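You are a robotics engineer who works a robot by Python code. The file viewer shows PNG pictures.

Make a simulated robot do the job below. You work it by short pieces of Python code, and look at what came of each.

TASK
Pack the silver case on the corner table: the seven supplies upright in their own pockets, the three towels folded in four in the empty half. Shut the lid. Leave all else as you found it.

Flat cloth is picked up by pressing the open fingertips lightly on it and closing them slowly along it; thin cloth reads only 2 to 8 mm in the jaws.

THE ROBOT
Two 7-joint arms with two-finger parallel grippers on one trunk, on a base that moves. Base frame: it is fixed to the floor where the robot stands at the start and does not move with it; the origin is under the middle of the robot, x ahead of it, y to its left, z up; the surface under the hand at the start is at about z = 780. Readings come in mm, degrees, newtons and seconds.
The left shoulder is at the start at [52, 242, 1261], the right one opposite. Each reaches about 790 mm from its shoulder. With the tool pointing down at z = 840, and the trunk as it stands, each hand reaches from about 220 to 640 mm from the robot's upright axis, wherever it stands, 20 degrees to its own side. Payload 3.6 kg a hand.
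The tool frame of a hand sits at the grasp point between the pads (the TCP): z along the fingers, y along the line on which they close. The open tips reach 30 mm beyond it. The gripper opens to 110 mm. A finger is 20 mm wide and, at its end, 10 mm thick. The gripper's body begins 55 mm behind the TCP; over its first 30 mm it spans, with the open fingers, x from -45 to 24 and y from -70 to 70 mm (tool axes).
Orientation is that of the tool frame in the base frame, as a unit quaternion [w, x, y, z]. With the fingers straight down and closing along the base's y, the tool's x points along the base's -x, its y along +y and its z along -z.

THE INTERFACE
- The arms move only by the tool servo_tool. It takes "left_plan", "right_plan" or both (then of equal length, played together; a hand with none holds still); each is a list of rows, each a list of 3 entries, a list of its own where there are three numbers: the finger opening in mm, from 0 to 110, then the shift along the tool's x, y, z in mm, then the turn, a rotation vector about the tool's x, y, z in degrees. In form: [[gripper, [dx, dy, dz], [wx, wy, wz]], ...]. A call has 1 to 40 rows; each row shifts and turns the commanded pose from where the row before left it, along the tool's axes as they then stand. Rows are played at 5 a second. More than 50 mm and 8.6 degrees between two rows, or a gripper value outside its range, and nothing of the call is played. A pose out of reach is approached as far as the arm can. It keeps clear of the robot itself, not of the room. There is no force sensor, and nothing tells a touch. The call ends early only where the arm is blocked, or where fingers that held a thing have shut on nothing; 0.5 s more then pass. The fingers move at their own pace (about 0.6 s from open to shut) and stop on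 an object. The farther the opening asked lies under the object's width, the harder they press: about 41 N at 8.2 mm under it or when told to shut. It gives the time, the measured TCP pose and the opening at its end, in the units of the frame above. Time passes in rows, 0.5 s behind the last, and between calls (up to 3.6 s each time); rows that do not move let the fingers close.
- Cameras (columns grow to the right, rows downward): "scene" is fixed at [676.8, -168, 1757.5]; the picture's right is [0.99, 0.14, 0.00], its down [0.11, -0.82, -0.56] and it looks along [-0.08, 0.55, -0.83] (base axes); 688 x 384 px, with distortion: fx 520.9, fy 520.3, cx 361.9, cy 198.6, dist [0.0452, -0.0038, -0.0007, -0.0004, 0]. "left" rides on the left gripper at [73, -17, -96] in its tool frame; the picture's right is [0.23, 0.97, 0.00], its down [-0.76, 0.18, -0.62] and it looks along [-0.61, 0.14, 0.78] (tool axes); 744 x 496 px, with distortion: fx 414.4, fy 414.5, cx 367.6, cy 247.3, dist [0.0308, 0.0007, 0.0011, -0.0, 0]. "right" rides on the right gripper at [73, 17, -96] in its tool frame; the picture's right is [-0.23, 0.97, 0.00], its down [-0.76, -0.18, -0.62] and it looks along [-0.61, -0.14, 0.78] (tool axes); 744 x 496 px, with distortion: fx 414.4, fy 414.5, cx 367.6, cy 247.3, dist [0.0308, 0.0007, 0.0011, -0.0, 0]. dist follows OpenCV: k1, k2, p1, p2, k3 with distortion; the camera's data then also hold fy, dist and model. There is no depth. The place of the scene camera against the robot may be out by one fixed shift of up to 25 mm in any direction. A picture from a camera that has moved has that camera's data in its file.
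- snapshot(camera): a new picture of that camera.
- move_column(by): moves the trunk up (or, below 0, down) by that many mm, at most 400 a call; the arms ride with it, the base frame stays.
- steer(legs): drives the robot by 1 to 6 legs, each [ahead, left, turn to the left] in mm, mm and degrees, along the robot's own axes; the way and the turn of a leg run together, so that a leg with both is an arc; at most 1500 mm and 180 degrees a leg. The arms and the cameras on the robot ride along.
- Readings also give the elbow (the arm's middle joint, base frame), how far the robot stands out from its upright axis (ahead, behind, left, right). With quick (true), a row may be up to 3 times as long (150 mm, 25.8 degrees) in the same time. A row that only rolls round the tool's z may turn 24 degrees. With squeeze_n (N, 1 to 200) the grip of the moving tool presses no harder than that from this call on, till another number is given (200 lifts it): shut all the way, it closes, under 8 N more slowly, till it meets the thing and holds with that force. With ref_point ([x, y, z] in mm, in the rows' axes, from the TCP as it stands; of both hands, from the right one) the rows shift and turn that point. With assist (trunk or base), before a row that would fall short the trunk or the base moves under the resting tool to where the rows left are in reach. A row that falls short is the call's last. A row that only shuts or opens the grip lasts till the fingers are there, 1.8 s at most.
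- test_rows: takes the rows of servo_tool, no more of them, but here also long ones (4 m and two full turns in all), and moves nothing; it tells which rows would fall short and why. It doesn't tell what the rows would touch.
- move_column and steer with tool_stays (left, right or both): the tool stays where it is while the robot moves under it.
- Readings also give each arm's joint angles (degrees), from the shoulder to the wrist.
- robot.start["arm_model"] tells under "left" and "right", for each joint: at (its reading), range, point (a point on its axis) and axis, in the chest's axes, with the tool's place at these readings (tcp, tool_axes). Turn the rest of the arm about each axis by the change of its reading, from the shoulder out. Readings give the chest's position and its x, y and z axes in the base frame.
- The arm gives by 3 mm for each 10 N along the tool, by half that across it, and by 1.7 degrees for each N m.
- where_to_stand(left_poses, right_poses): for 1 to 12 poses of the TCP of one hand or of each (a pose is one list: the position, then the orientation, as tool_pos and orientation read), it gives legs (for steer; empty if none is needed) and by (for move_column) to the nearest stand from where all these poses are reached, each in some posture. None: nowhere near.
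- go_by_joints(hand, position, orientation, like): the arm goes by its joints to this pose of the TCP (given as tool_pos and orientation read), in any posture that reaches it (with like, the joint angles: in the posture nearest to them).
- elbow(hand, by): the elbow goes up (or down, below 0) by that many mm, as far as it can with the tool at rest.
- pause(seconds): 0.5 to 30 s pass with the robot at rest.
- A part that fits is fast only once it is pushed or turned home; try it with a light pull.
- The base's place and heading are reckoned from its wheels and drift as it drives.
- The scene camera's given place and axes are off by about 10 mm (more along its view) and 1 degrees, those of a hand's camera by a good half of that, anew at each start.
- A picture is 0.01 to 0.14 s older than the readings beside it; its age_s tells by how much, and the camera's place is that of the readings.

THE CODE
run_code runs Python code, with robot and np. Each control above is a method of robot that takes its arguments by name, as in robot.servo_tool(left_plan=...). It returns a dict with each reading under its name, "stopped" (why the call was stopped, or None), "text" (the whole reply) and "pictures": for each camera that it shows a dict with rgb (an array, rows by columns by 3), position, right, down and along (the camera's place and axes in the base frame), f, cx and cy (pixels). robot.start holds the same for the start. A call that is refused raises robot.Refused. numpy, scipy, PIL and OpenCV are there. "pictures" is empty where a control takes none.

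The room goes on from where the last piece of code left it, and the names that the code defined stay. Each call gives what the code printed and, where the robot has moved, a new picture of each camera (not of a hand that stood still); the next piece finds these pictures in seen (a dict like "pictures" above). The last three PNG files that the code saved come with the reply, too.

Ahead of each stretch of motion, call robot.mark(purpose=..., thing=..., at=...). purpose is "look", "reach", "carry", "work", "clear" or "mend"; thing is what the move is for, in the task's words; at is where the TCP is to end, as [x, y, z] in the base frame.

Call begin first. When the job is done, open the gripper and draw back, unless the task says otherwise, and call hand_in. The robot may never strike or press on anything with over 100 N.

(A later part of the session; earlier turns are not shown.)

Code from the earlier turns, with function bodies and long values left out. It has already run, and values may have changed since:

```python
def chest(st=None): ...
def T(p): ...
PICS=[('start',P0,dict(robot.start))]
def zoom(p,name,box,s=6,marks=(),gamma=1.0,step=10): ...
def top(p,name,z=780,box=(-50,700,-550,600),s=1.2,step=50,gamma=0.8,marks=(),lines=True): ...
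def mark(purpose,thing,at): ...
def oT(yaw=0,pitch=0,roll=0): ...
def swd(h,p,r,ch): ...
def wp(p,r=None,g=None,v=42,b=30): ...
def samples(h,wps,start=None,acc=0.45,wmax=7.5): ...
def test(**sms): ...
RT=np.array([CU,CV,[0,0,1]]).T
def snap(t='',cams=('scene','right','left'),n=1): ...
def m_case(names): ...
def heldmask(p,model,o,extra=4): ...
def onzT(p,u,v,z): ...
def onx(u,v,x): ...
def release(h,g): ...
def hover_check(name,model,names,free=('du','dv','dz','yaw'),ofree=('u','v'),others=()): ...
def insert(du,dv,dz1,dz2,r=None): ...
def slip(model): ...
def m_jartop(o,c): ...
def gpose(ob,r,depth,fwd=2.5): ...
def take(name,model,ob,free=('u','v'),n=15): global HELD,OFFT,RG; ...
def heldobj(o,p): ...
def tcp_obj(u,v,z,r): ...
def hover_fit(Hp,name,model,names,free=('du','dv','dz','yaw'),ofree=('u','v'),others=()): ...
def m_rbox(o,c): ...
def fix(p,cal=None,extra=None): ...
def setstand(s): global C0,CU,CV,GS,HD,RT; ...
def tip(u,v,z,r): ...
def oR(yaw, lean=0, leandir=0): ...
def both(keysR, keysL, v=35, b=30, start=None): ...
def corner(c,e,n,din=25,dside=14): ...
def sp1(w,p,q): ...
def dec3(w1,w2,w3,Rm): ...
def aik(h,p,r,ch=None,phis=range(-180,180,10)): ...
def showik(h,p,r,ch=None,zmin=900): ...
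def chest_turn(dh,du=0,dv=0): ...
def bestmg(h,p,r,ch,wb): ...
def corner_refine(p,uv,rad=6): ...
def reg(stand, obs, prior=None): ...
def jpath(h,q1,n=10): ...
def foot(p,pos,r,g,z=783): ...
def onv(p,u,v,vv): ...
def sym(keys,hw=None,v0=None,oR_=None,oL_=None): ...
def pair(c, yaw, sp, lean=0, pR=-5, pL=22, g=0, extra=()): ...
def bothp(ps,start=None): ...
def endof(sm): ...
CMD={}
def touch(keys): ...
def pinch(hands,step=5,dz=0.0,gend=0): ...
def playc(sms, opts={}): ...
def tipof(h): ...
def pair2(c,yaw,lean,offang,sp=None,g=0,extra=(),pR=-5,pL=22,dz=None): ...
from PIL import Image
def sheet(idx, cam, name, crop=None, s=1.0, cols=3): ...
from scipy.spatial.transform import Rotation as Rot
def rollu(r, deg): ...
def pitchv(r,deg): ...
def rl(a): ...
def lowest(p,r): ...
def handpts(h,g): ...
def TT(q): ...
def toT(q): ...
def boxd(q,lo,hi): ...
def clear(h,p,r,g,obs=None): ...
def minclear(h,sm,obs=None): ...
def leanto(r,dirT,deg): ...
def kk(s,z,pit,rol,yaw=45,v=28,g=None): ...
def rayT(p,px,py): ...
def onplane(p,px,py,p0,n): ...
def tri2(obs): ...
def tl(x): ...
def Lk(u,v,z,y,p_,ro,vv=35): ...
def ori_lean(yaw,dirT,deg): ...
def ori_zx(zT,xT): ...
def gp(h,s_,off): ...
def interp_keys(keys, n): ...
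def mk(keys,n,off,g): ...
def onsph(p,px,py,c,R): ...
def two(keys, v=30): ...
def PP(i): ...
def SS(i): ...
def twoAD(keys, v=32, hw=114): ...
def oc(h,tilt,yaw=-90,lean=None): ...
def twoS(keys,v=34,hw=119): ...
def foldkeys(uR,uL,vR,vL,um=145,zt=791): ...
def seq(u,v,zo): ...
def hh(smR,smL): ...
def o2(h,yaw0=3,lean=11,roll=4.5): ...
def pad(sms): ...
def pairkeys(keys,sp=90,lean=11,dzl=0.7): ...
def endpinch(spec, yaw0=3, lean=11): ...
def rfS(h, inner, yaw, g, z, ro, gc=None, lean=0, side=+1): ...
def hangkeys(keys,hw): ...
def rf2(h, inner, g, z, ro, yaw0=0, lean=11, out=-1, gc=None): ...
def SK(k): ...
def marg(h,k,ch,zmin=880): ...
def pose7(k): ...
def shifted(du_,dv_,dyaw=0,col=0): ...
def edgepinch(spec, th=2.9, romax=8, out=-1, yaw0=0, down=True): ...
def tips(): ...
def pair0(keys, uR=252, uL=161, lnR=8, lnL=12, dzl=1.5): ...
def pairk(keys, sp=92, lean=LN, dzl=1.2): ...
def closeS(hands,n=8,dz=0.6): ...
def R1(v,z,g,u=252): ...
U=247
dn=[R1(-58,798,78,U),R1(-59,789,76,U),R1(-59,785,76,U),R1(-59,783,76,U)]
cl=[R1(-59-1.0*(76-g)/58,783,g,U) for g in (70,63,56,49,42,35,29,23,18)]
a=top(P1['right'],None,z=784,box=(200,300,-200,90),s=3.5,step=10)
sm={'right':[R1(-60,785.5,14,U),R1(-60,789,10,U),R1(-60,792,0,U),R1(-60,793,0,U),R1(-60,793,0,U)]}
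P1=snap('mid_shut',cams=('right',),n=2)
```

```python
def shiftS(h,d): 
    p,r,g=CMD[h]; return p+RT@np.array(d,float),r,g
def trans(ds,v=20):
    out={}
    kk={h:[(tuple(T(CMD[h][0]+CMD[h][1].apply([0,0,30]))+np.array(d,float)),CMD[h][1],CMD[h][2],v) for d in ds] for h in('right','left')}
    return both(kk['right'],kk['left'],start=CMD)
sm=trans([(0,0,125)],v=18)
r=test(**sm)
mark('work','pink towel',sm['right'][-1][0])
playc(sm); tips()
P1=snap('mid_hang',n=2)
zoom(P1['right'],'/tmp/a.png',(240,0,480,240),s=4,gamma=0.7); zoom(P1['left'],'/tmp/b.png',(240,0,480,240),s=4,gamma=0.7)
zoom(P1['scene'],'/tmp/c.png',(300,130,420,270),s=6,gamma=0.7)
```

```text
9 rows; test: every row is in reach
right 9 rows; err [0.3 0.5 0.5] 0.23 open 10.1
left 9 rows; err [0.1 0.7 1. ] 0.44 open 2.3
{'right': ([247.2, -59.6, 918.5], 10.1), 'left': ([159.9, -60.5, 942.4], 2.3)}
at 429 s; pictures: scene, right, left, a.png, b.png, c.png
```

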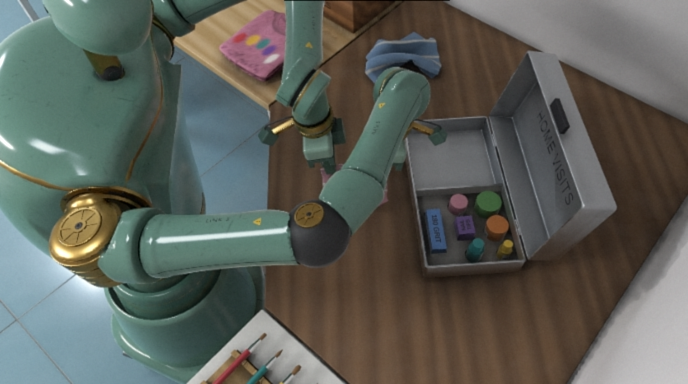

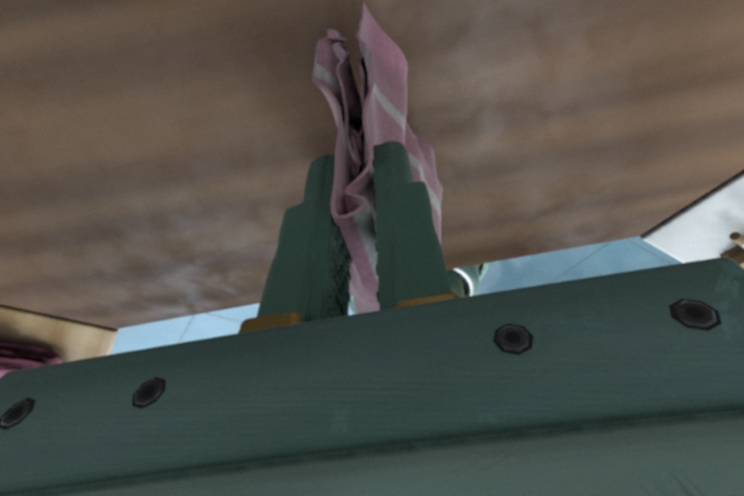

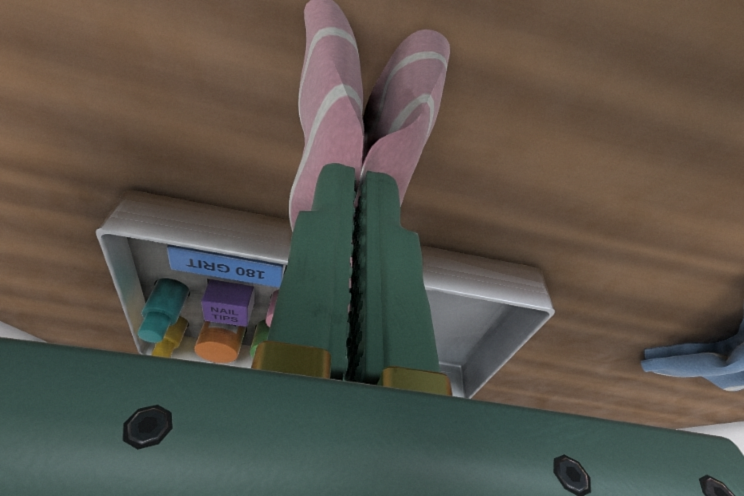

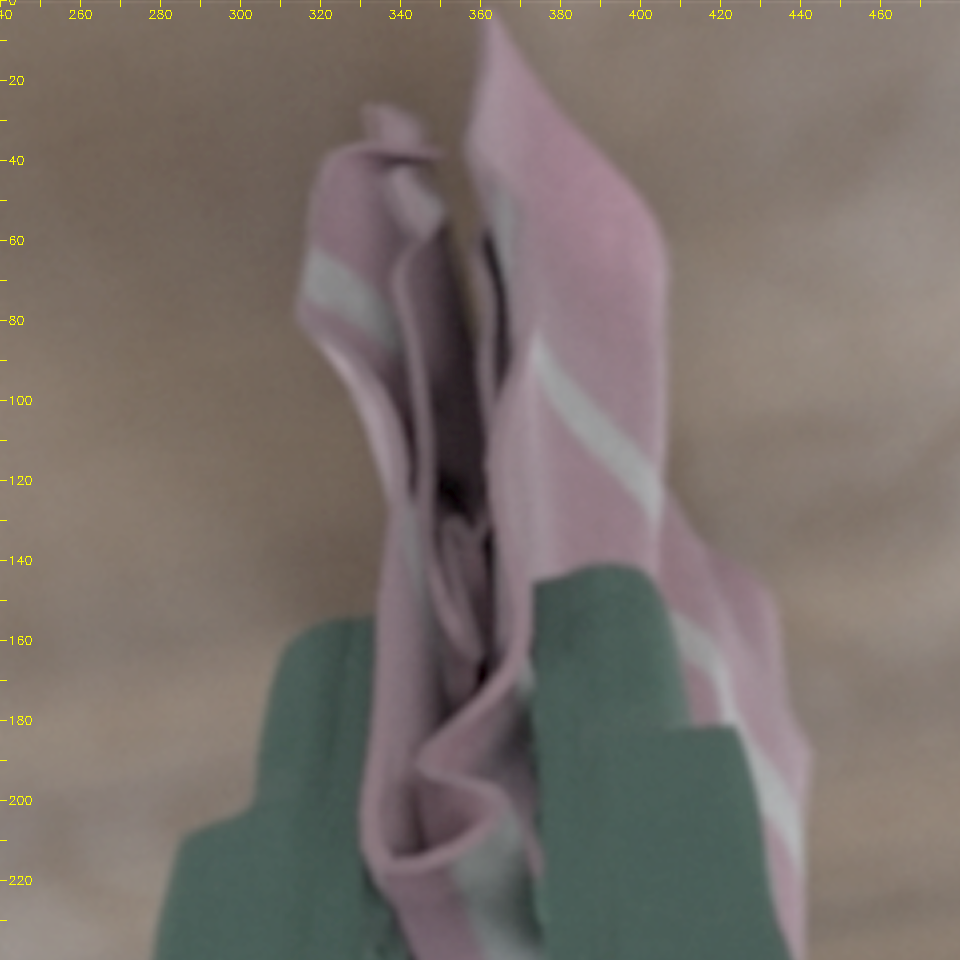

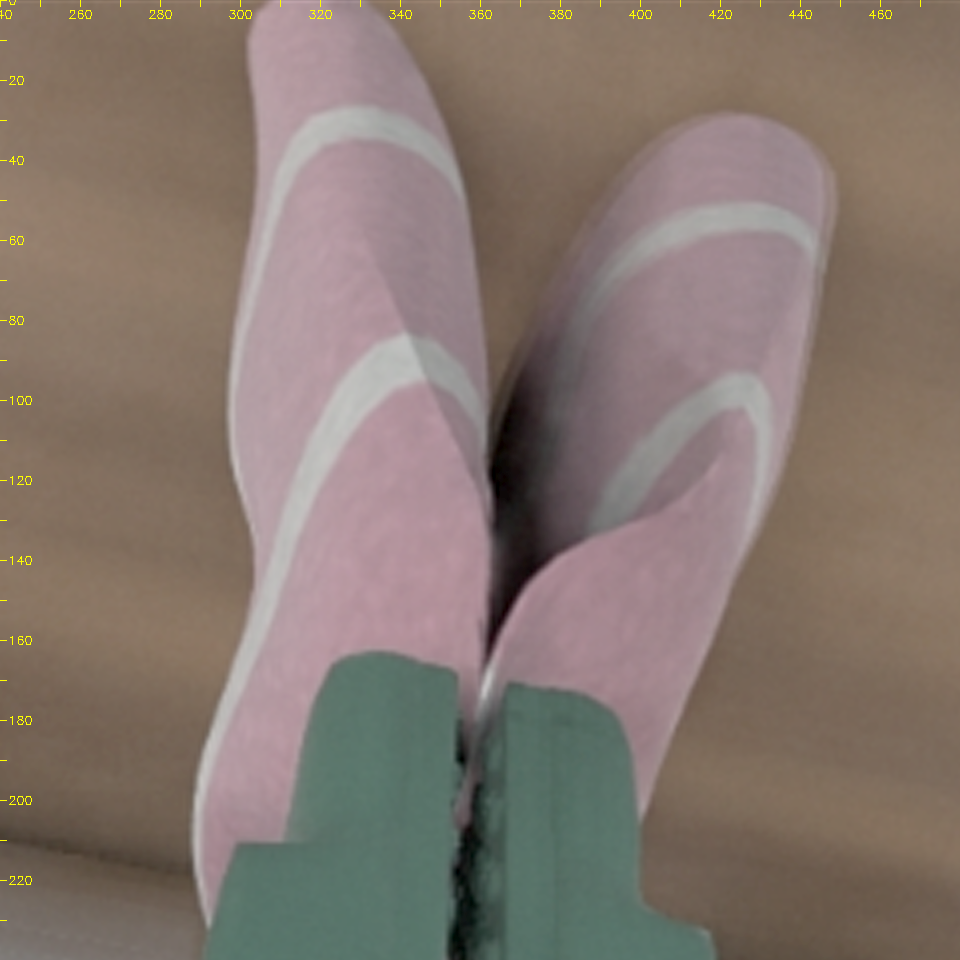

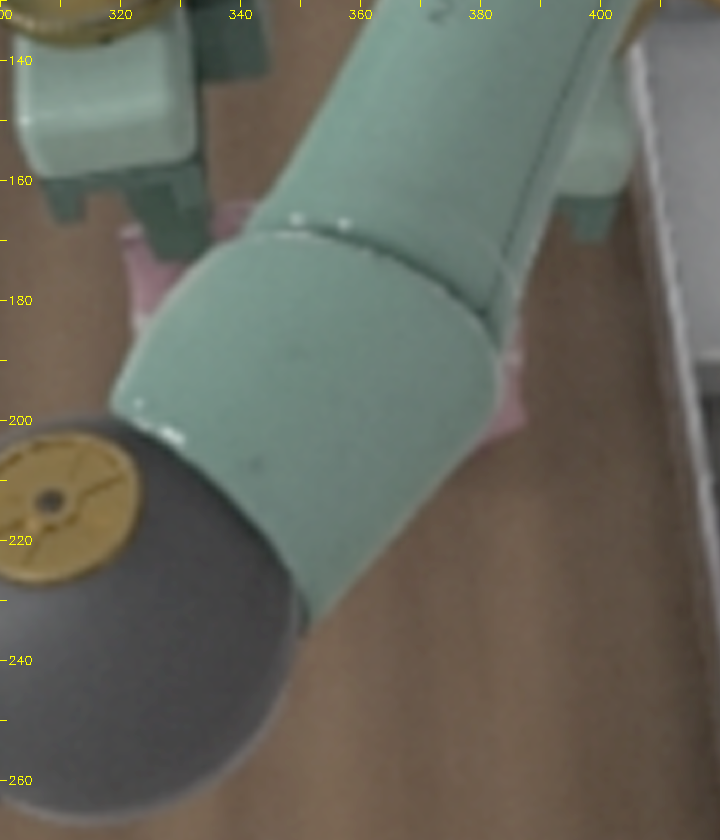

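```python
def tipT(S): return T(S[0]+S[1].apply([0,0,30]))
def setpair(ref):
    global PREF,PREL
    PREF=np.array(ref,float); PREL={h:(tipT(CMD[h])-PREF,CMD[h][1]) for h in('right','left')}
def rigid(keys,g=0):
    # keys: (u,v,z,dtheta,tilt[,speed,blend[,opening]])
    out={'right':[],'left':[]}
    for k in keys:
        u,v,z,th,tl=k[:5]; vv=k[5] if len(k)>5 else 30; bl=k[6] if len(k)>6 else 30; gg=k[7] if len(k)>7 else g
        Rt=Rot.from_euler('y',-tl,degrees=True)*Rot.from_euler('z',th,degrees=True)
        Rw=Rot.from_matrix(RT)*Rt*Rot.from_matrix(RT).inv()
        for h in out:
            d,r=PREL[h]; out[h].append((tuple(np.array([u,v,z])+Rt.apply(d)),Rw*r,gg,vv,bl))
    return out['right'],out['left']
setpair((203.5,-60.5,918))
print(PREL['right'][0],PREL['left'][0])
for u in (270,280): print(onplane(P1['right'],362,3,np.array([u,0,0.]),np.array([1.,0,0])),onplane(P1['right'],335,27,np.array([u,0,0.]),np.array([1.,0,0])))
keysA=[(235,-20,950,-40,0),(300,40,960,-85,10),(425,53,955,-90,32)]
keysB=[(480,53,915,-90,42,22),(475,53,890,-90,40,16),(445,53,865,-90,32,20),(398,53,802,-90,18,18)]
smA=both(*rigid(keysA),start=CMD); smB=both(*rigid(keysB),start={h:smA[h][-1] for h in smA})
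sm={h:smA[h]+smB[h] for h in smA}
r=test(**sm); print(len(smA['right'])); print(minclear('right',sm['right']));print(minclear('left',sm['left']))
print([int(swd('right',s[0],s[1],chest())) for s in sm['right']]);print([int(swd('left',s[0],s[1],chest())) for s in sm['left']])
```

```text
[43.5  0.5  0. ] [-43.5  -0.5  23.5]
[270.  -67.6 826.6] [270.  -55.2 846.3]
[280.  -68.8 858.7] [280.  -58.4 875.4]
30 rows; test: every row is in reach
18
{'front': (34, 29), 'left': (110, 29), 'back': (71, 23), 'div': (34, 29), 'sup': (41, 29), 'tall': (80, 29), 'lid': (60, 22), 'table': (16, 29)}
{'front': (34, 29), 'left': (32, 29), 'back': (95, 23), 'div': (128, 29), 'sup': (134, 29), 'tall': (240, 29), 'lid': (80, 22), 'table': (38, 29)}
[505, 507, 509, 511, 513, 516, 517, 515, 513, 511, 510, 510, 510, 518, 528, 537, 544, 547, 548, 553, 560, 565, 567, 566, 564, 564, 565, 566, 568, 569]
[413, 411, 409, 408, 408, 410, 415, 419, 425, 432, 439, 448, 459, 466, 475, 485, 491, 493, 495, 499, 504, 508, 510, 510, 510, 510, 512, 514, 517, 518]
at 430 s; pictures: scene
```

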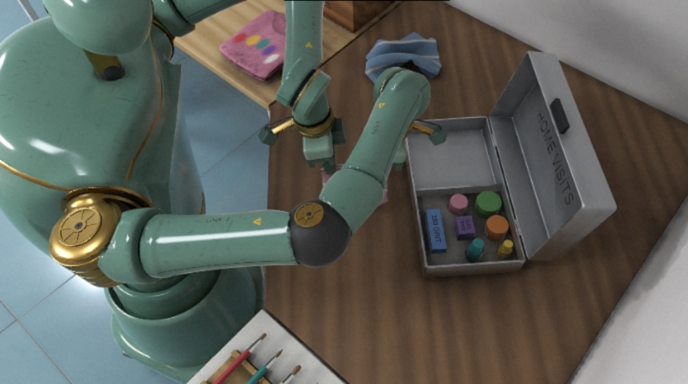

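```python
mark('carry','pink towel',smB['right'][-1][0])
playc(smA); tips()
P1=snap('over_case',n=2)
zoom(P1['scene'],'/tmp/c.png',(380,80,520,220),s=6,gamma=0.7)
```

```text
right 18 rows; err [0.5 0.8 0.1] 0.04 open 9.8
left 18 rows; err [-0.3  0.3  1.2] 0.31 open 2.3
{'right': ([425.9, 10.3, 955.4], 9.8), 'left': ([411.8, 96.6, 975.9], 2.3)}
at 435 s; pictures: scene, right, left, c.png
```

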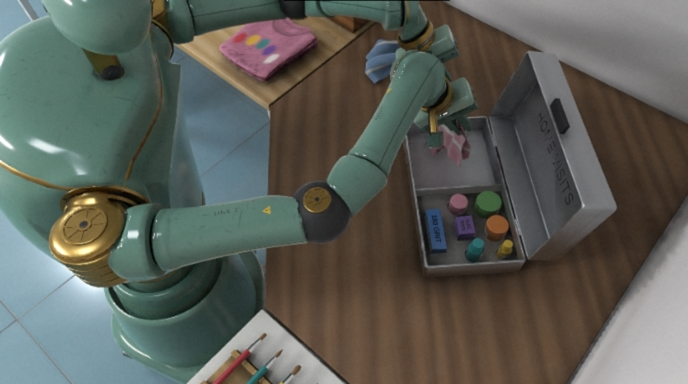

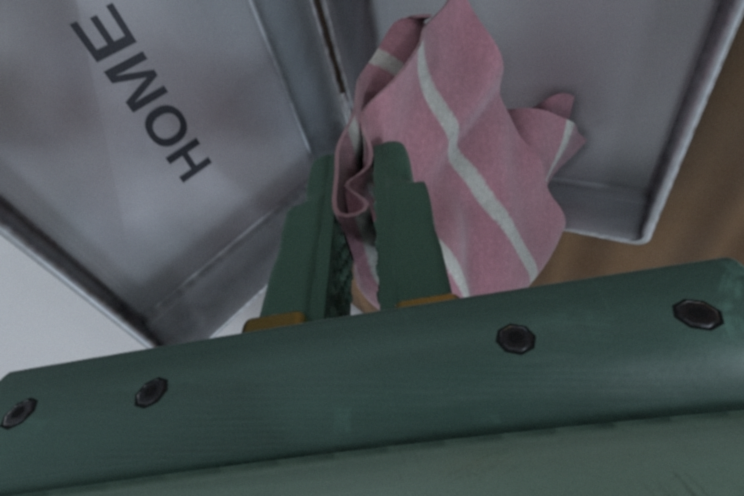

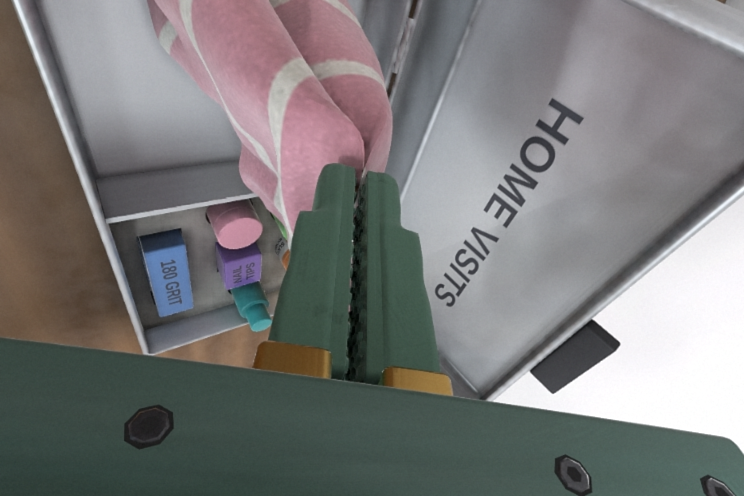

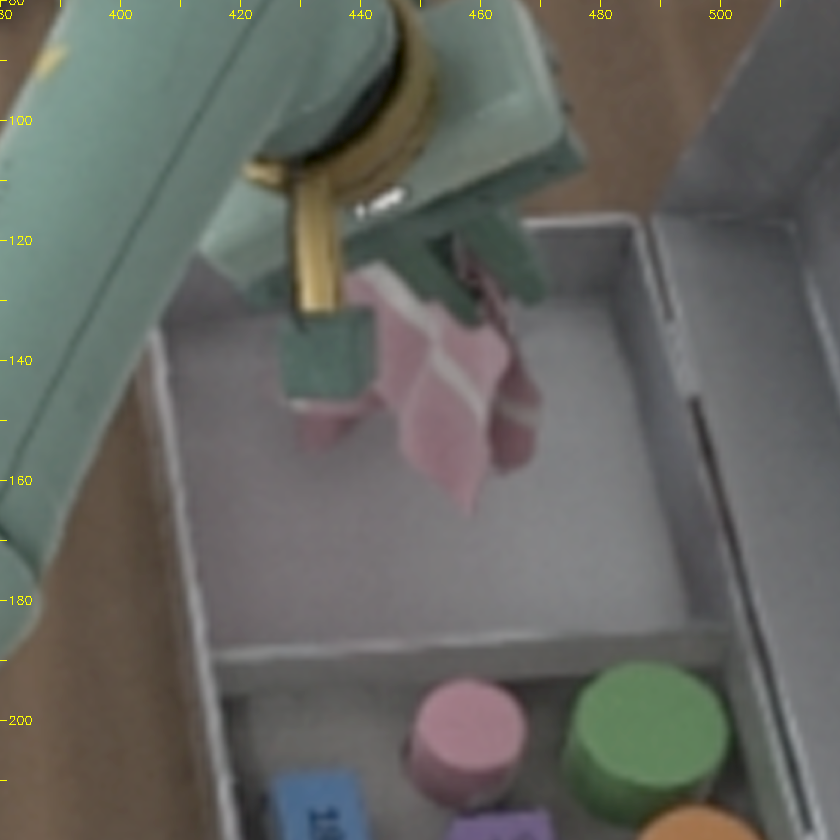

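```python
zoom(P1['right'],'/tmp/a.png',(300,0,620,320),s=3.2,gamma=0.7); zoom(P1['left'],'/tmp/b.png',(130,0,430,300),s=3.2,gamma=0.7)
print(tri2([(P1['right'],572,96),(P1['scene'],432,155)]))
print(tri2([(P1['right'],572,140),(P1['left'],165,42)]))
print(tri2([(P1['right'],565,225),(P1['left'],243,170)]))
print(tri2([(P1['right'],415,17),(P1['scene'],464,158)]))
print(rayT(P1['right'],372,247),rayT(P1['left'],372,247))
```

```text
(array([388.9,  78.4, 784.4]), [0.4, 0.4])
(array([380.8,  77.3, 830.9]), [2.4, 2.4])
(array([379.3,  62. , 914.9]), [14.5, 14.5])
(array([429.9, -16.2, 895.1]), [0.8, 0.8])
(array([573.7, 274. , 800. ]), array([-0.5, -0.7,  0.5])) (array([ 597.2, -187.5,  800. ]), array([-0.5,  0.7,  0.5]))
at 435 s; pictures: a.png, b.png
```

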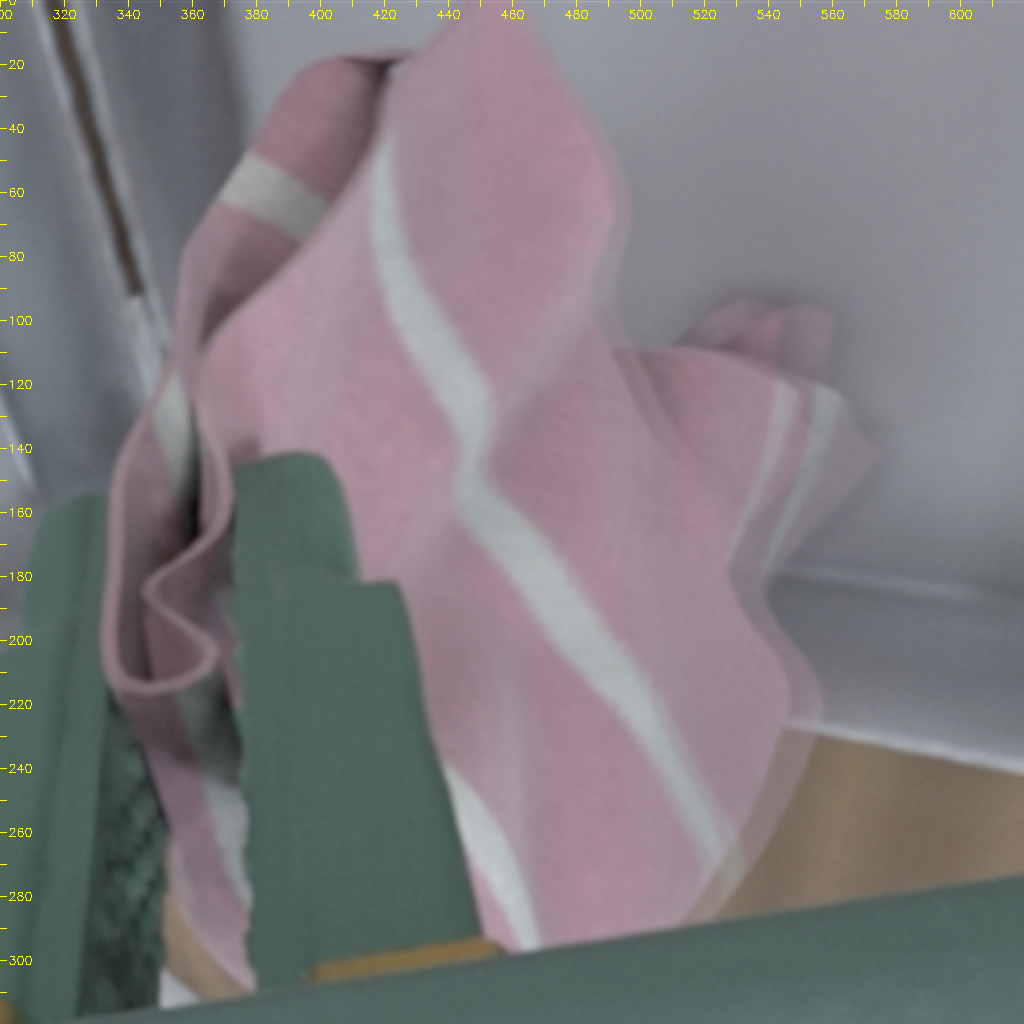

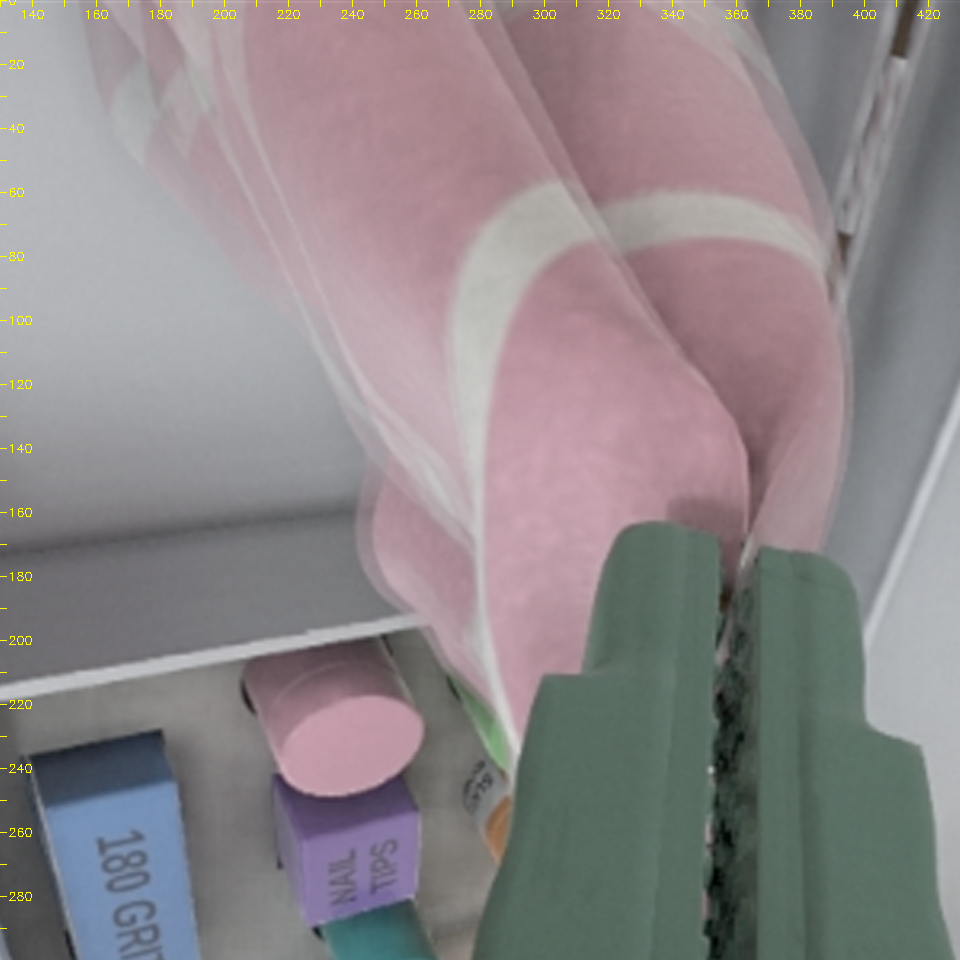

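```python
keys=[(405,50,1025,-90,22,26),(300,10,1030,-90,5,28),(275,-15,985,-90,0,22),(235,-20,940,-90,0,26),(95,-20,806,-90,10,28)]
sm=both(*rigid(keys),start=CMD)
r=test(**sm); print(minclear('right',sm['right']));print(minclear('left',sm['left']))
if 'every row' in r['text']:
    mark('mend','pink towel',sm['right'][-1][0])
    playc(sm); tips()
    P1=snap('relaid',n=1)
    a=top(P1['scene'],None,z=784,box=(40,340,-160,130),s=3,step=20); Image.fromarray(a).save('/tmp/a.png')
```

```text
21 rows; test: every row is in reach
{'front': (136, 12), 'left': (178, 0), 'back': (159, 0), 'div': (138, 0), 'sup': (135, 0), 'tall': (193, 0), 'lid': (126, 0), 'table': (21, 20)}
{'front': (155, 13), 'left': (150, 0), 'back': (183, 0), 'div': (170, 13), 'sup': (172, 12), 'tall': (265, 11), 'lid': (144, 0), 'table': (44, 20)}
right 21 rows; err [0.5 1.  1.2] 0.24 open 9.8
left 21 rows; err [ 0.  -0.4  1. ] 0.34 open 2.3
{'right': ([95.9, -62.5, 807.3], 9.8), 'left': ([90.3, 23.0, 830.0], 2.3)}
at 442 s; pictures: scene, right, left, a.png
```

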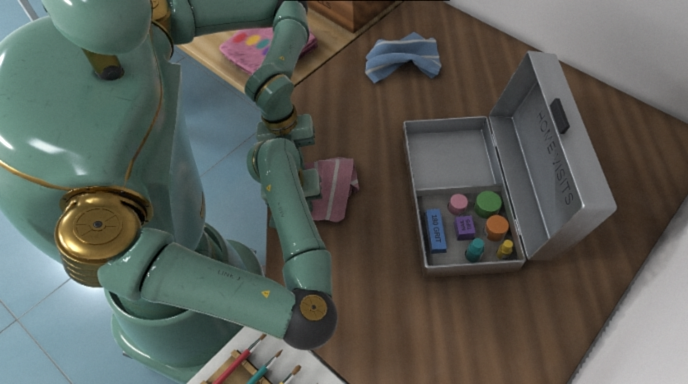

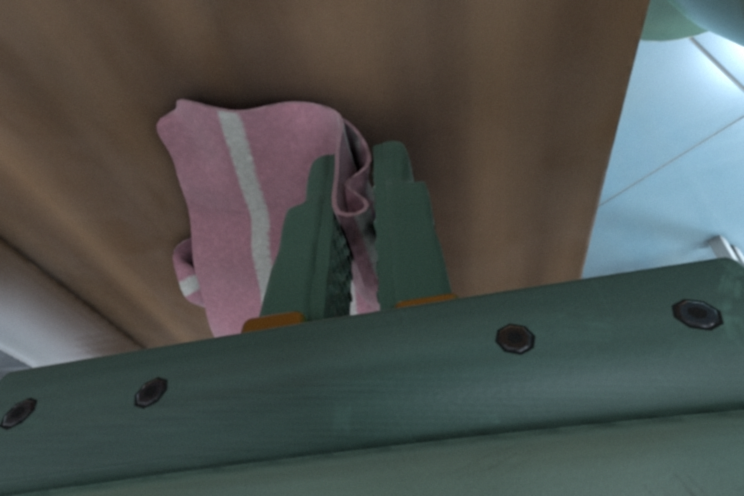

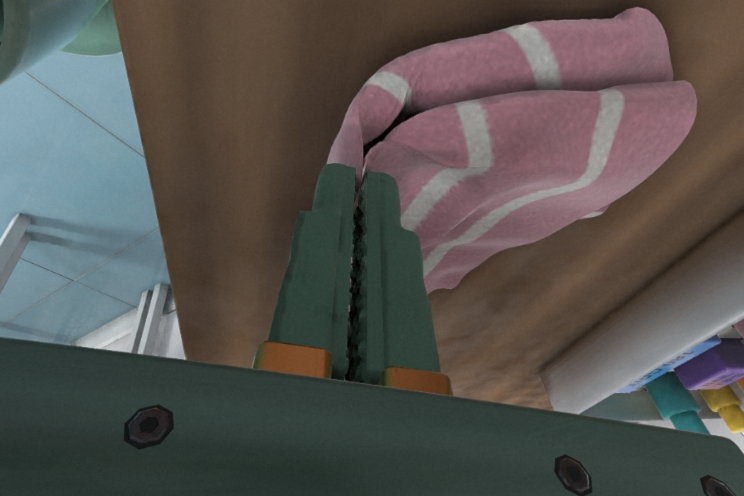

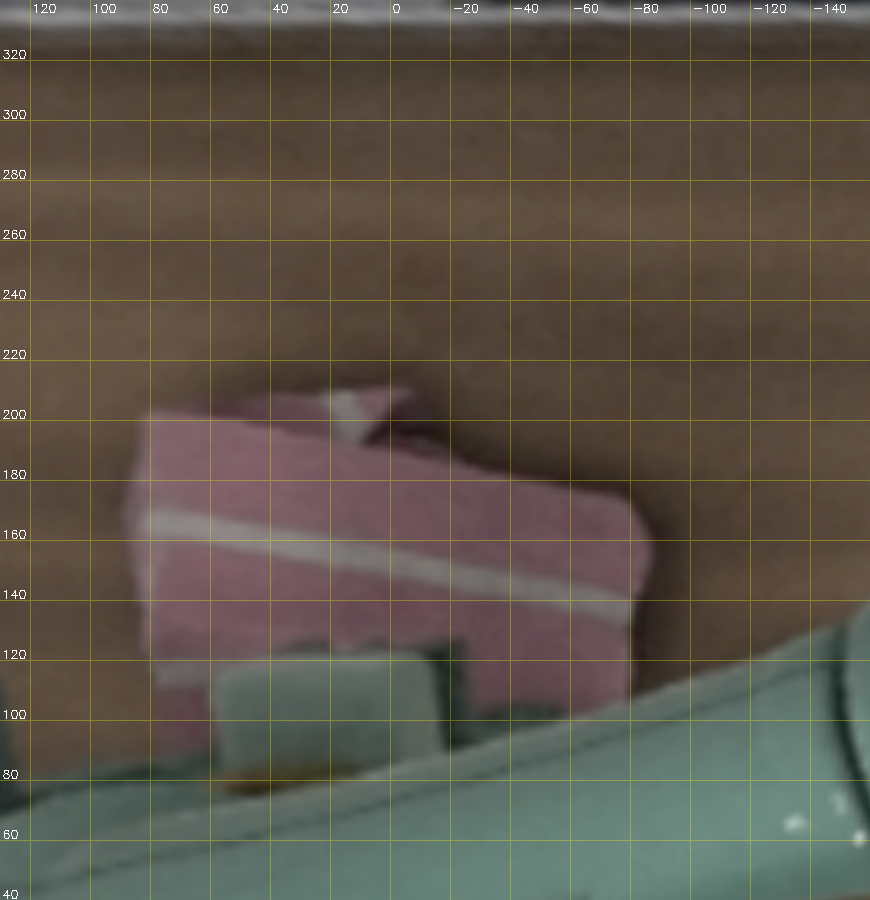

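```python
rel=both(*rigid([(92,-20,803,-90,12,8,0,0),(88,-20,806,-90,12,5,0,34),(80,-20,850,-90,8,20,0,36)]),start=CMD)
st={h:rel[h][-1] for h in rel}
rA=oT(-180,0,0)
sR=samples('right',[wp(tip(110,-170,880,oT(-240,5,0)),oT(-240,5,0),34,v=35,b=40),wp(tip(160,-255,880,rA),rA,32,v=35)],start=st['right'])
sL=samples('left',[wp(tip(120,10,885,oT(-125,5,0)),oT(-125,5,0),36,v=14,b=30),wp(tip(160,-72,850,rA),rA,40,v=18)],start=st['left'])
sm=pad({'right':rel['right']+sR,'left':rel['left']+sL})
r=test(**sm); print(len(rel['right']),len(sR),len(sL),hh(sm['right'],sm['left']))
if 'every row' in r['text'] and min(hh(sm['right'],sm['left']))>18:
    mark('mend','pink towel',sm['left'][-1][0])
    playc(sm); tips()
    P1=snap('preA',n=2)
    a=top(P1['left'],None,z=790,box=(40,260,-140,110),s=4,step=20); Image.fromarray(a).save('/tmp/a.png')
```

```text
21 rows; test: every row is in reach
6 15 15 [28, 28, 28, 28, 28, 28, 29, 30, 34, 39, 43, 42, 36, 31, 28, 25, 26, 30, 36, 41, 43]
right 21 rows; err [0.2 0.6 1.1] 0.25 open 32.8
left 21 rows; err [-0.1 -0.5  0.9] 0.12 open 39.8
{'right': ([160.1, -254.4, 881.1], 32.8), 'left': ([159.8, -72.5, 850.9], 39.8)}
at 447 s; pictures: scene, right, left, a.png
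```

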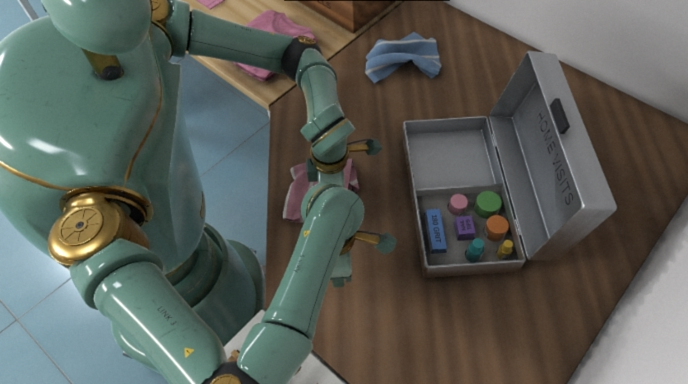

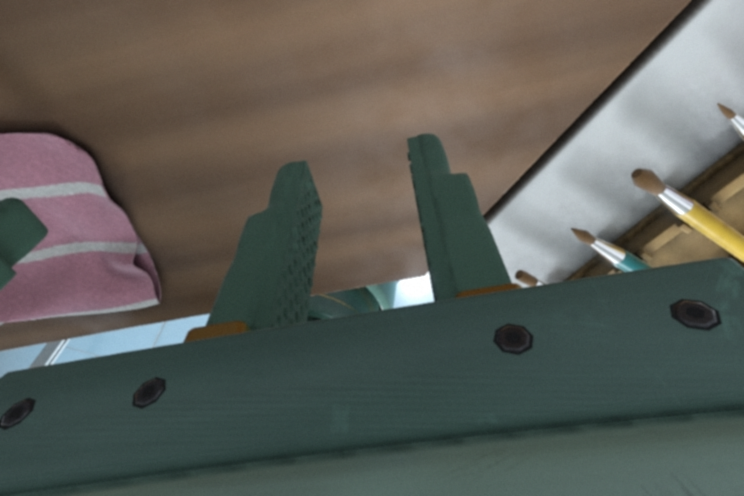

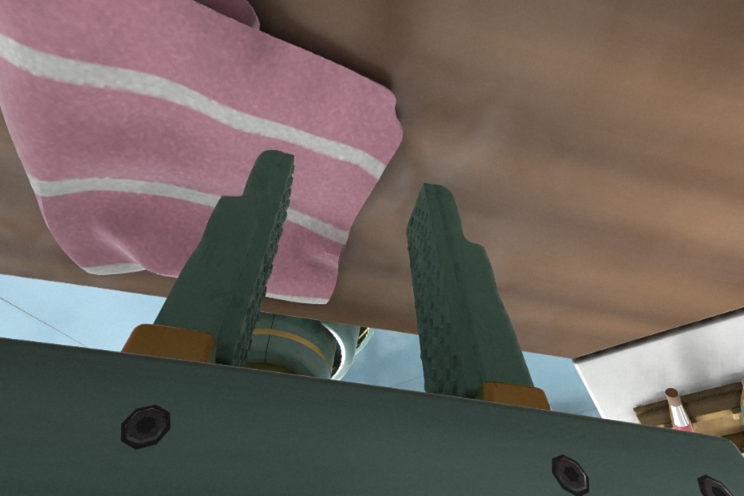

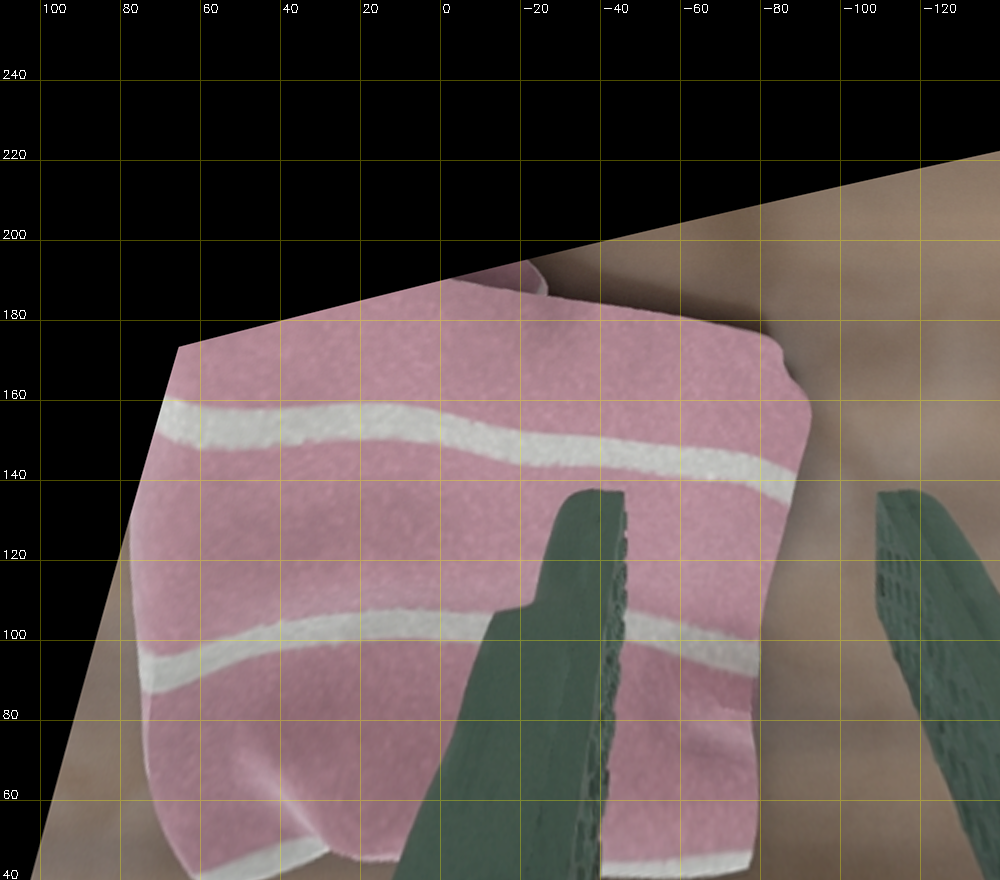

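```python
zoom(P1['left'],'/tmp/a.png',(300,40,450,190),s=6,gamma=0.7); zoom(P1['right'],'/tmp/b.png',(0,110,190,330),s=4.5,gamma=0.7)
Pp=PICS[-2][1]; zoom(Pp['right'],'/tmp/c.png',(140,70,380,250),s=4,gamma=0.7)
print(tri2([(P1['left'],381,172),(P1['right'],105,190)]))
print(tri2([(P1['left'],347,238),(P1['right'],140,247)]))
```

```text
(array([135.2, -88.1, 787.6]), [1.4, 1.4])
(array([ 88.2, -80.3, 783.2]), [1.6, 1.6])
at 447 s; pictures: a.png, b.png, c.png
```

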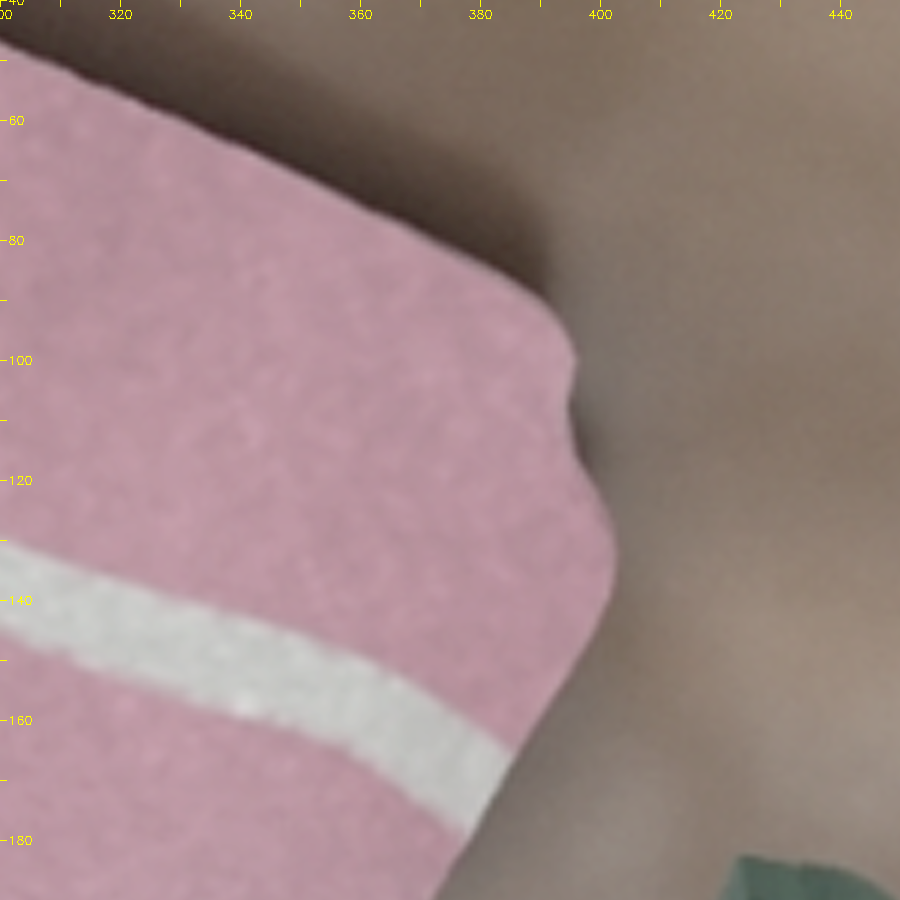

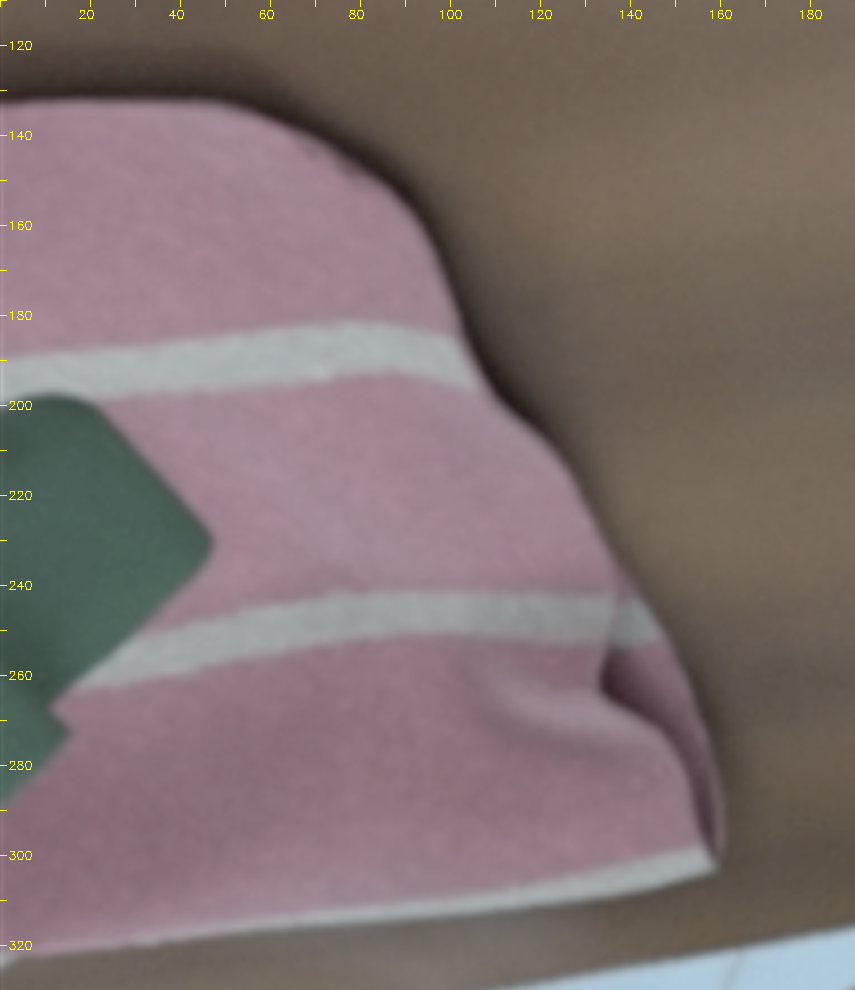

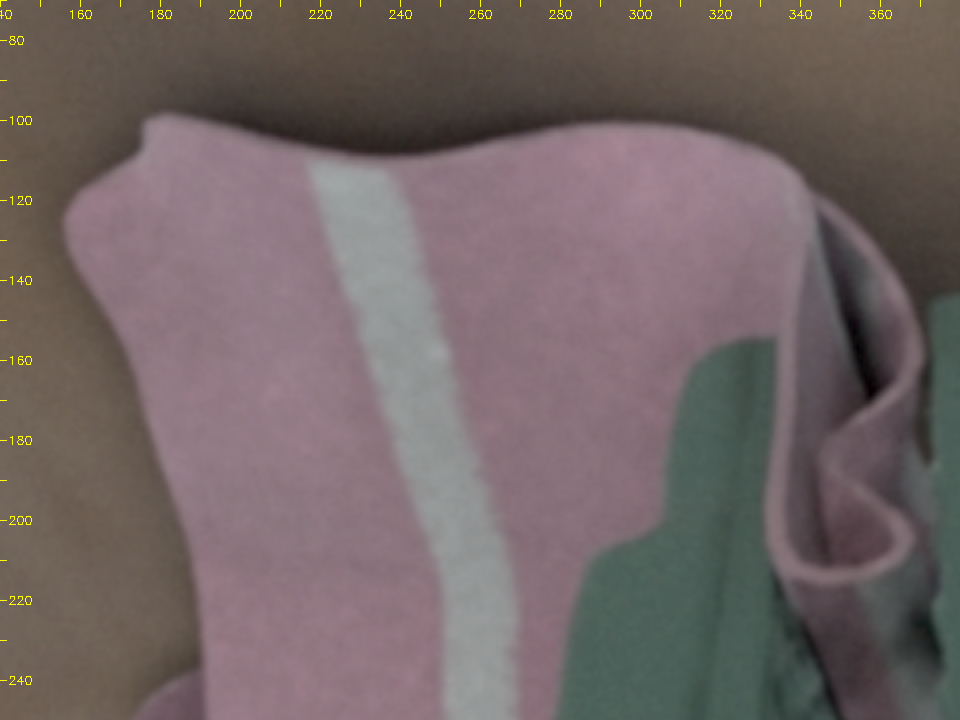

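```python
innerL=np.array([159.5,-73.0])
sm={'left':[rfS('left',innerL,yw,g,z,ro,side=-1) for yw,g,z,ro in((-182,38,838,0),(-186,34,818,1),(-189,30,801,2),(-189,28,791,2),(-189,28,786,2),(-189,28,783.6,2))]}
mark('reach','pink towel',sm['left'][-1][0])
playc(sm); tips()
P1=snap('pressA',cams=('left','right'),n=2)
zoom(P1['left'],'/tmp/a.png',(240,90,470,300),s=4,gamma=0.8); zoom(P1['right'],'/tmp/b.png',(0,110,190,330),s=4,gamma=0.7)
```

```text
left 6 rows; err [ 0.5 -0.4  0.9] 0.37 open 26.9
{'right': ([160.6, -254.6, 880.7], 32.8), 'left': ([157.6, -87.1, 784.5], 26.9)}
at 448 s; pictures: scene, left, a.png, b.png
```

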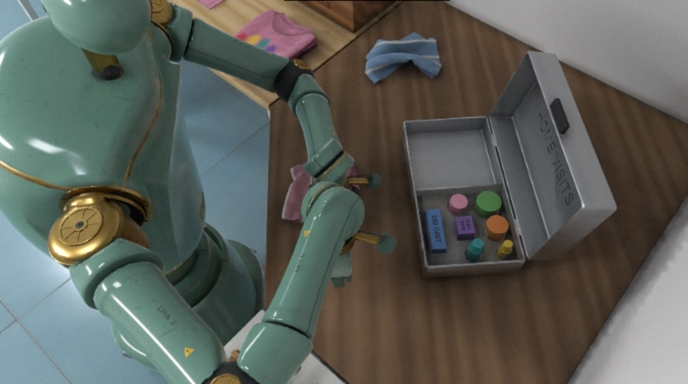

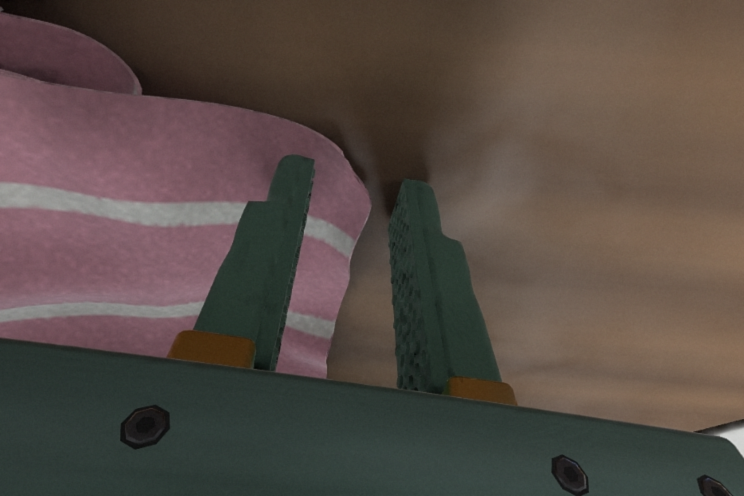

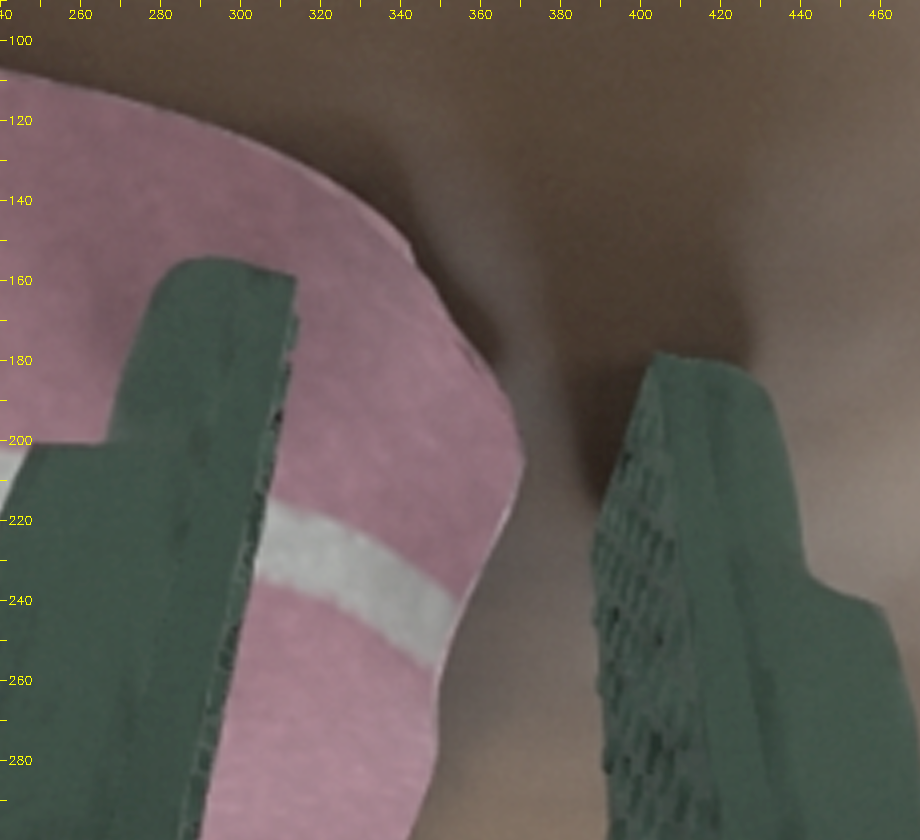

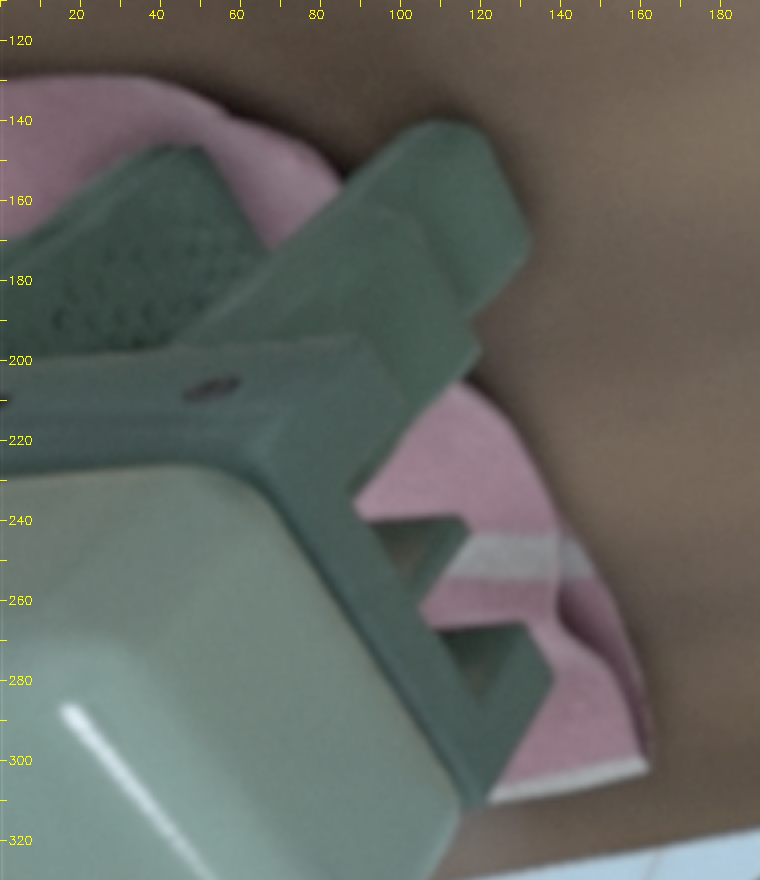

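```python
sm={'left':[rfS('left',innerL,-189,g,z,ro,side=-1) for g,z,ro in((23,782.8,4),(19,782.6,5),(15,782.6,5.5),(12,782.8,5))]}
mark('work','pink towel',sm['left'][-1][0])
playc(sm); tips()
P1=snap('sweepA',cams=('left',),n=2)
zoom(P1['left'],'/tmp/a.png',(260,100,450,290),s=5,gamma=0.8)
```

```text
left 4 rows; err [ 0.4 -0.5  1.8] 0.26 open 10.9
{'right': ([160.6, -254.6, 880.6], 32.8), 'left': ([158.8, -79.5, 784.6], 10.9)}
at 450 s; pictures: scene, left, a.png
```

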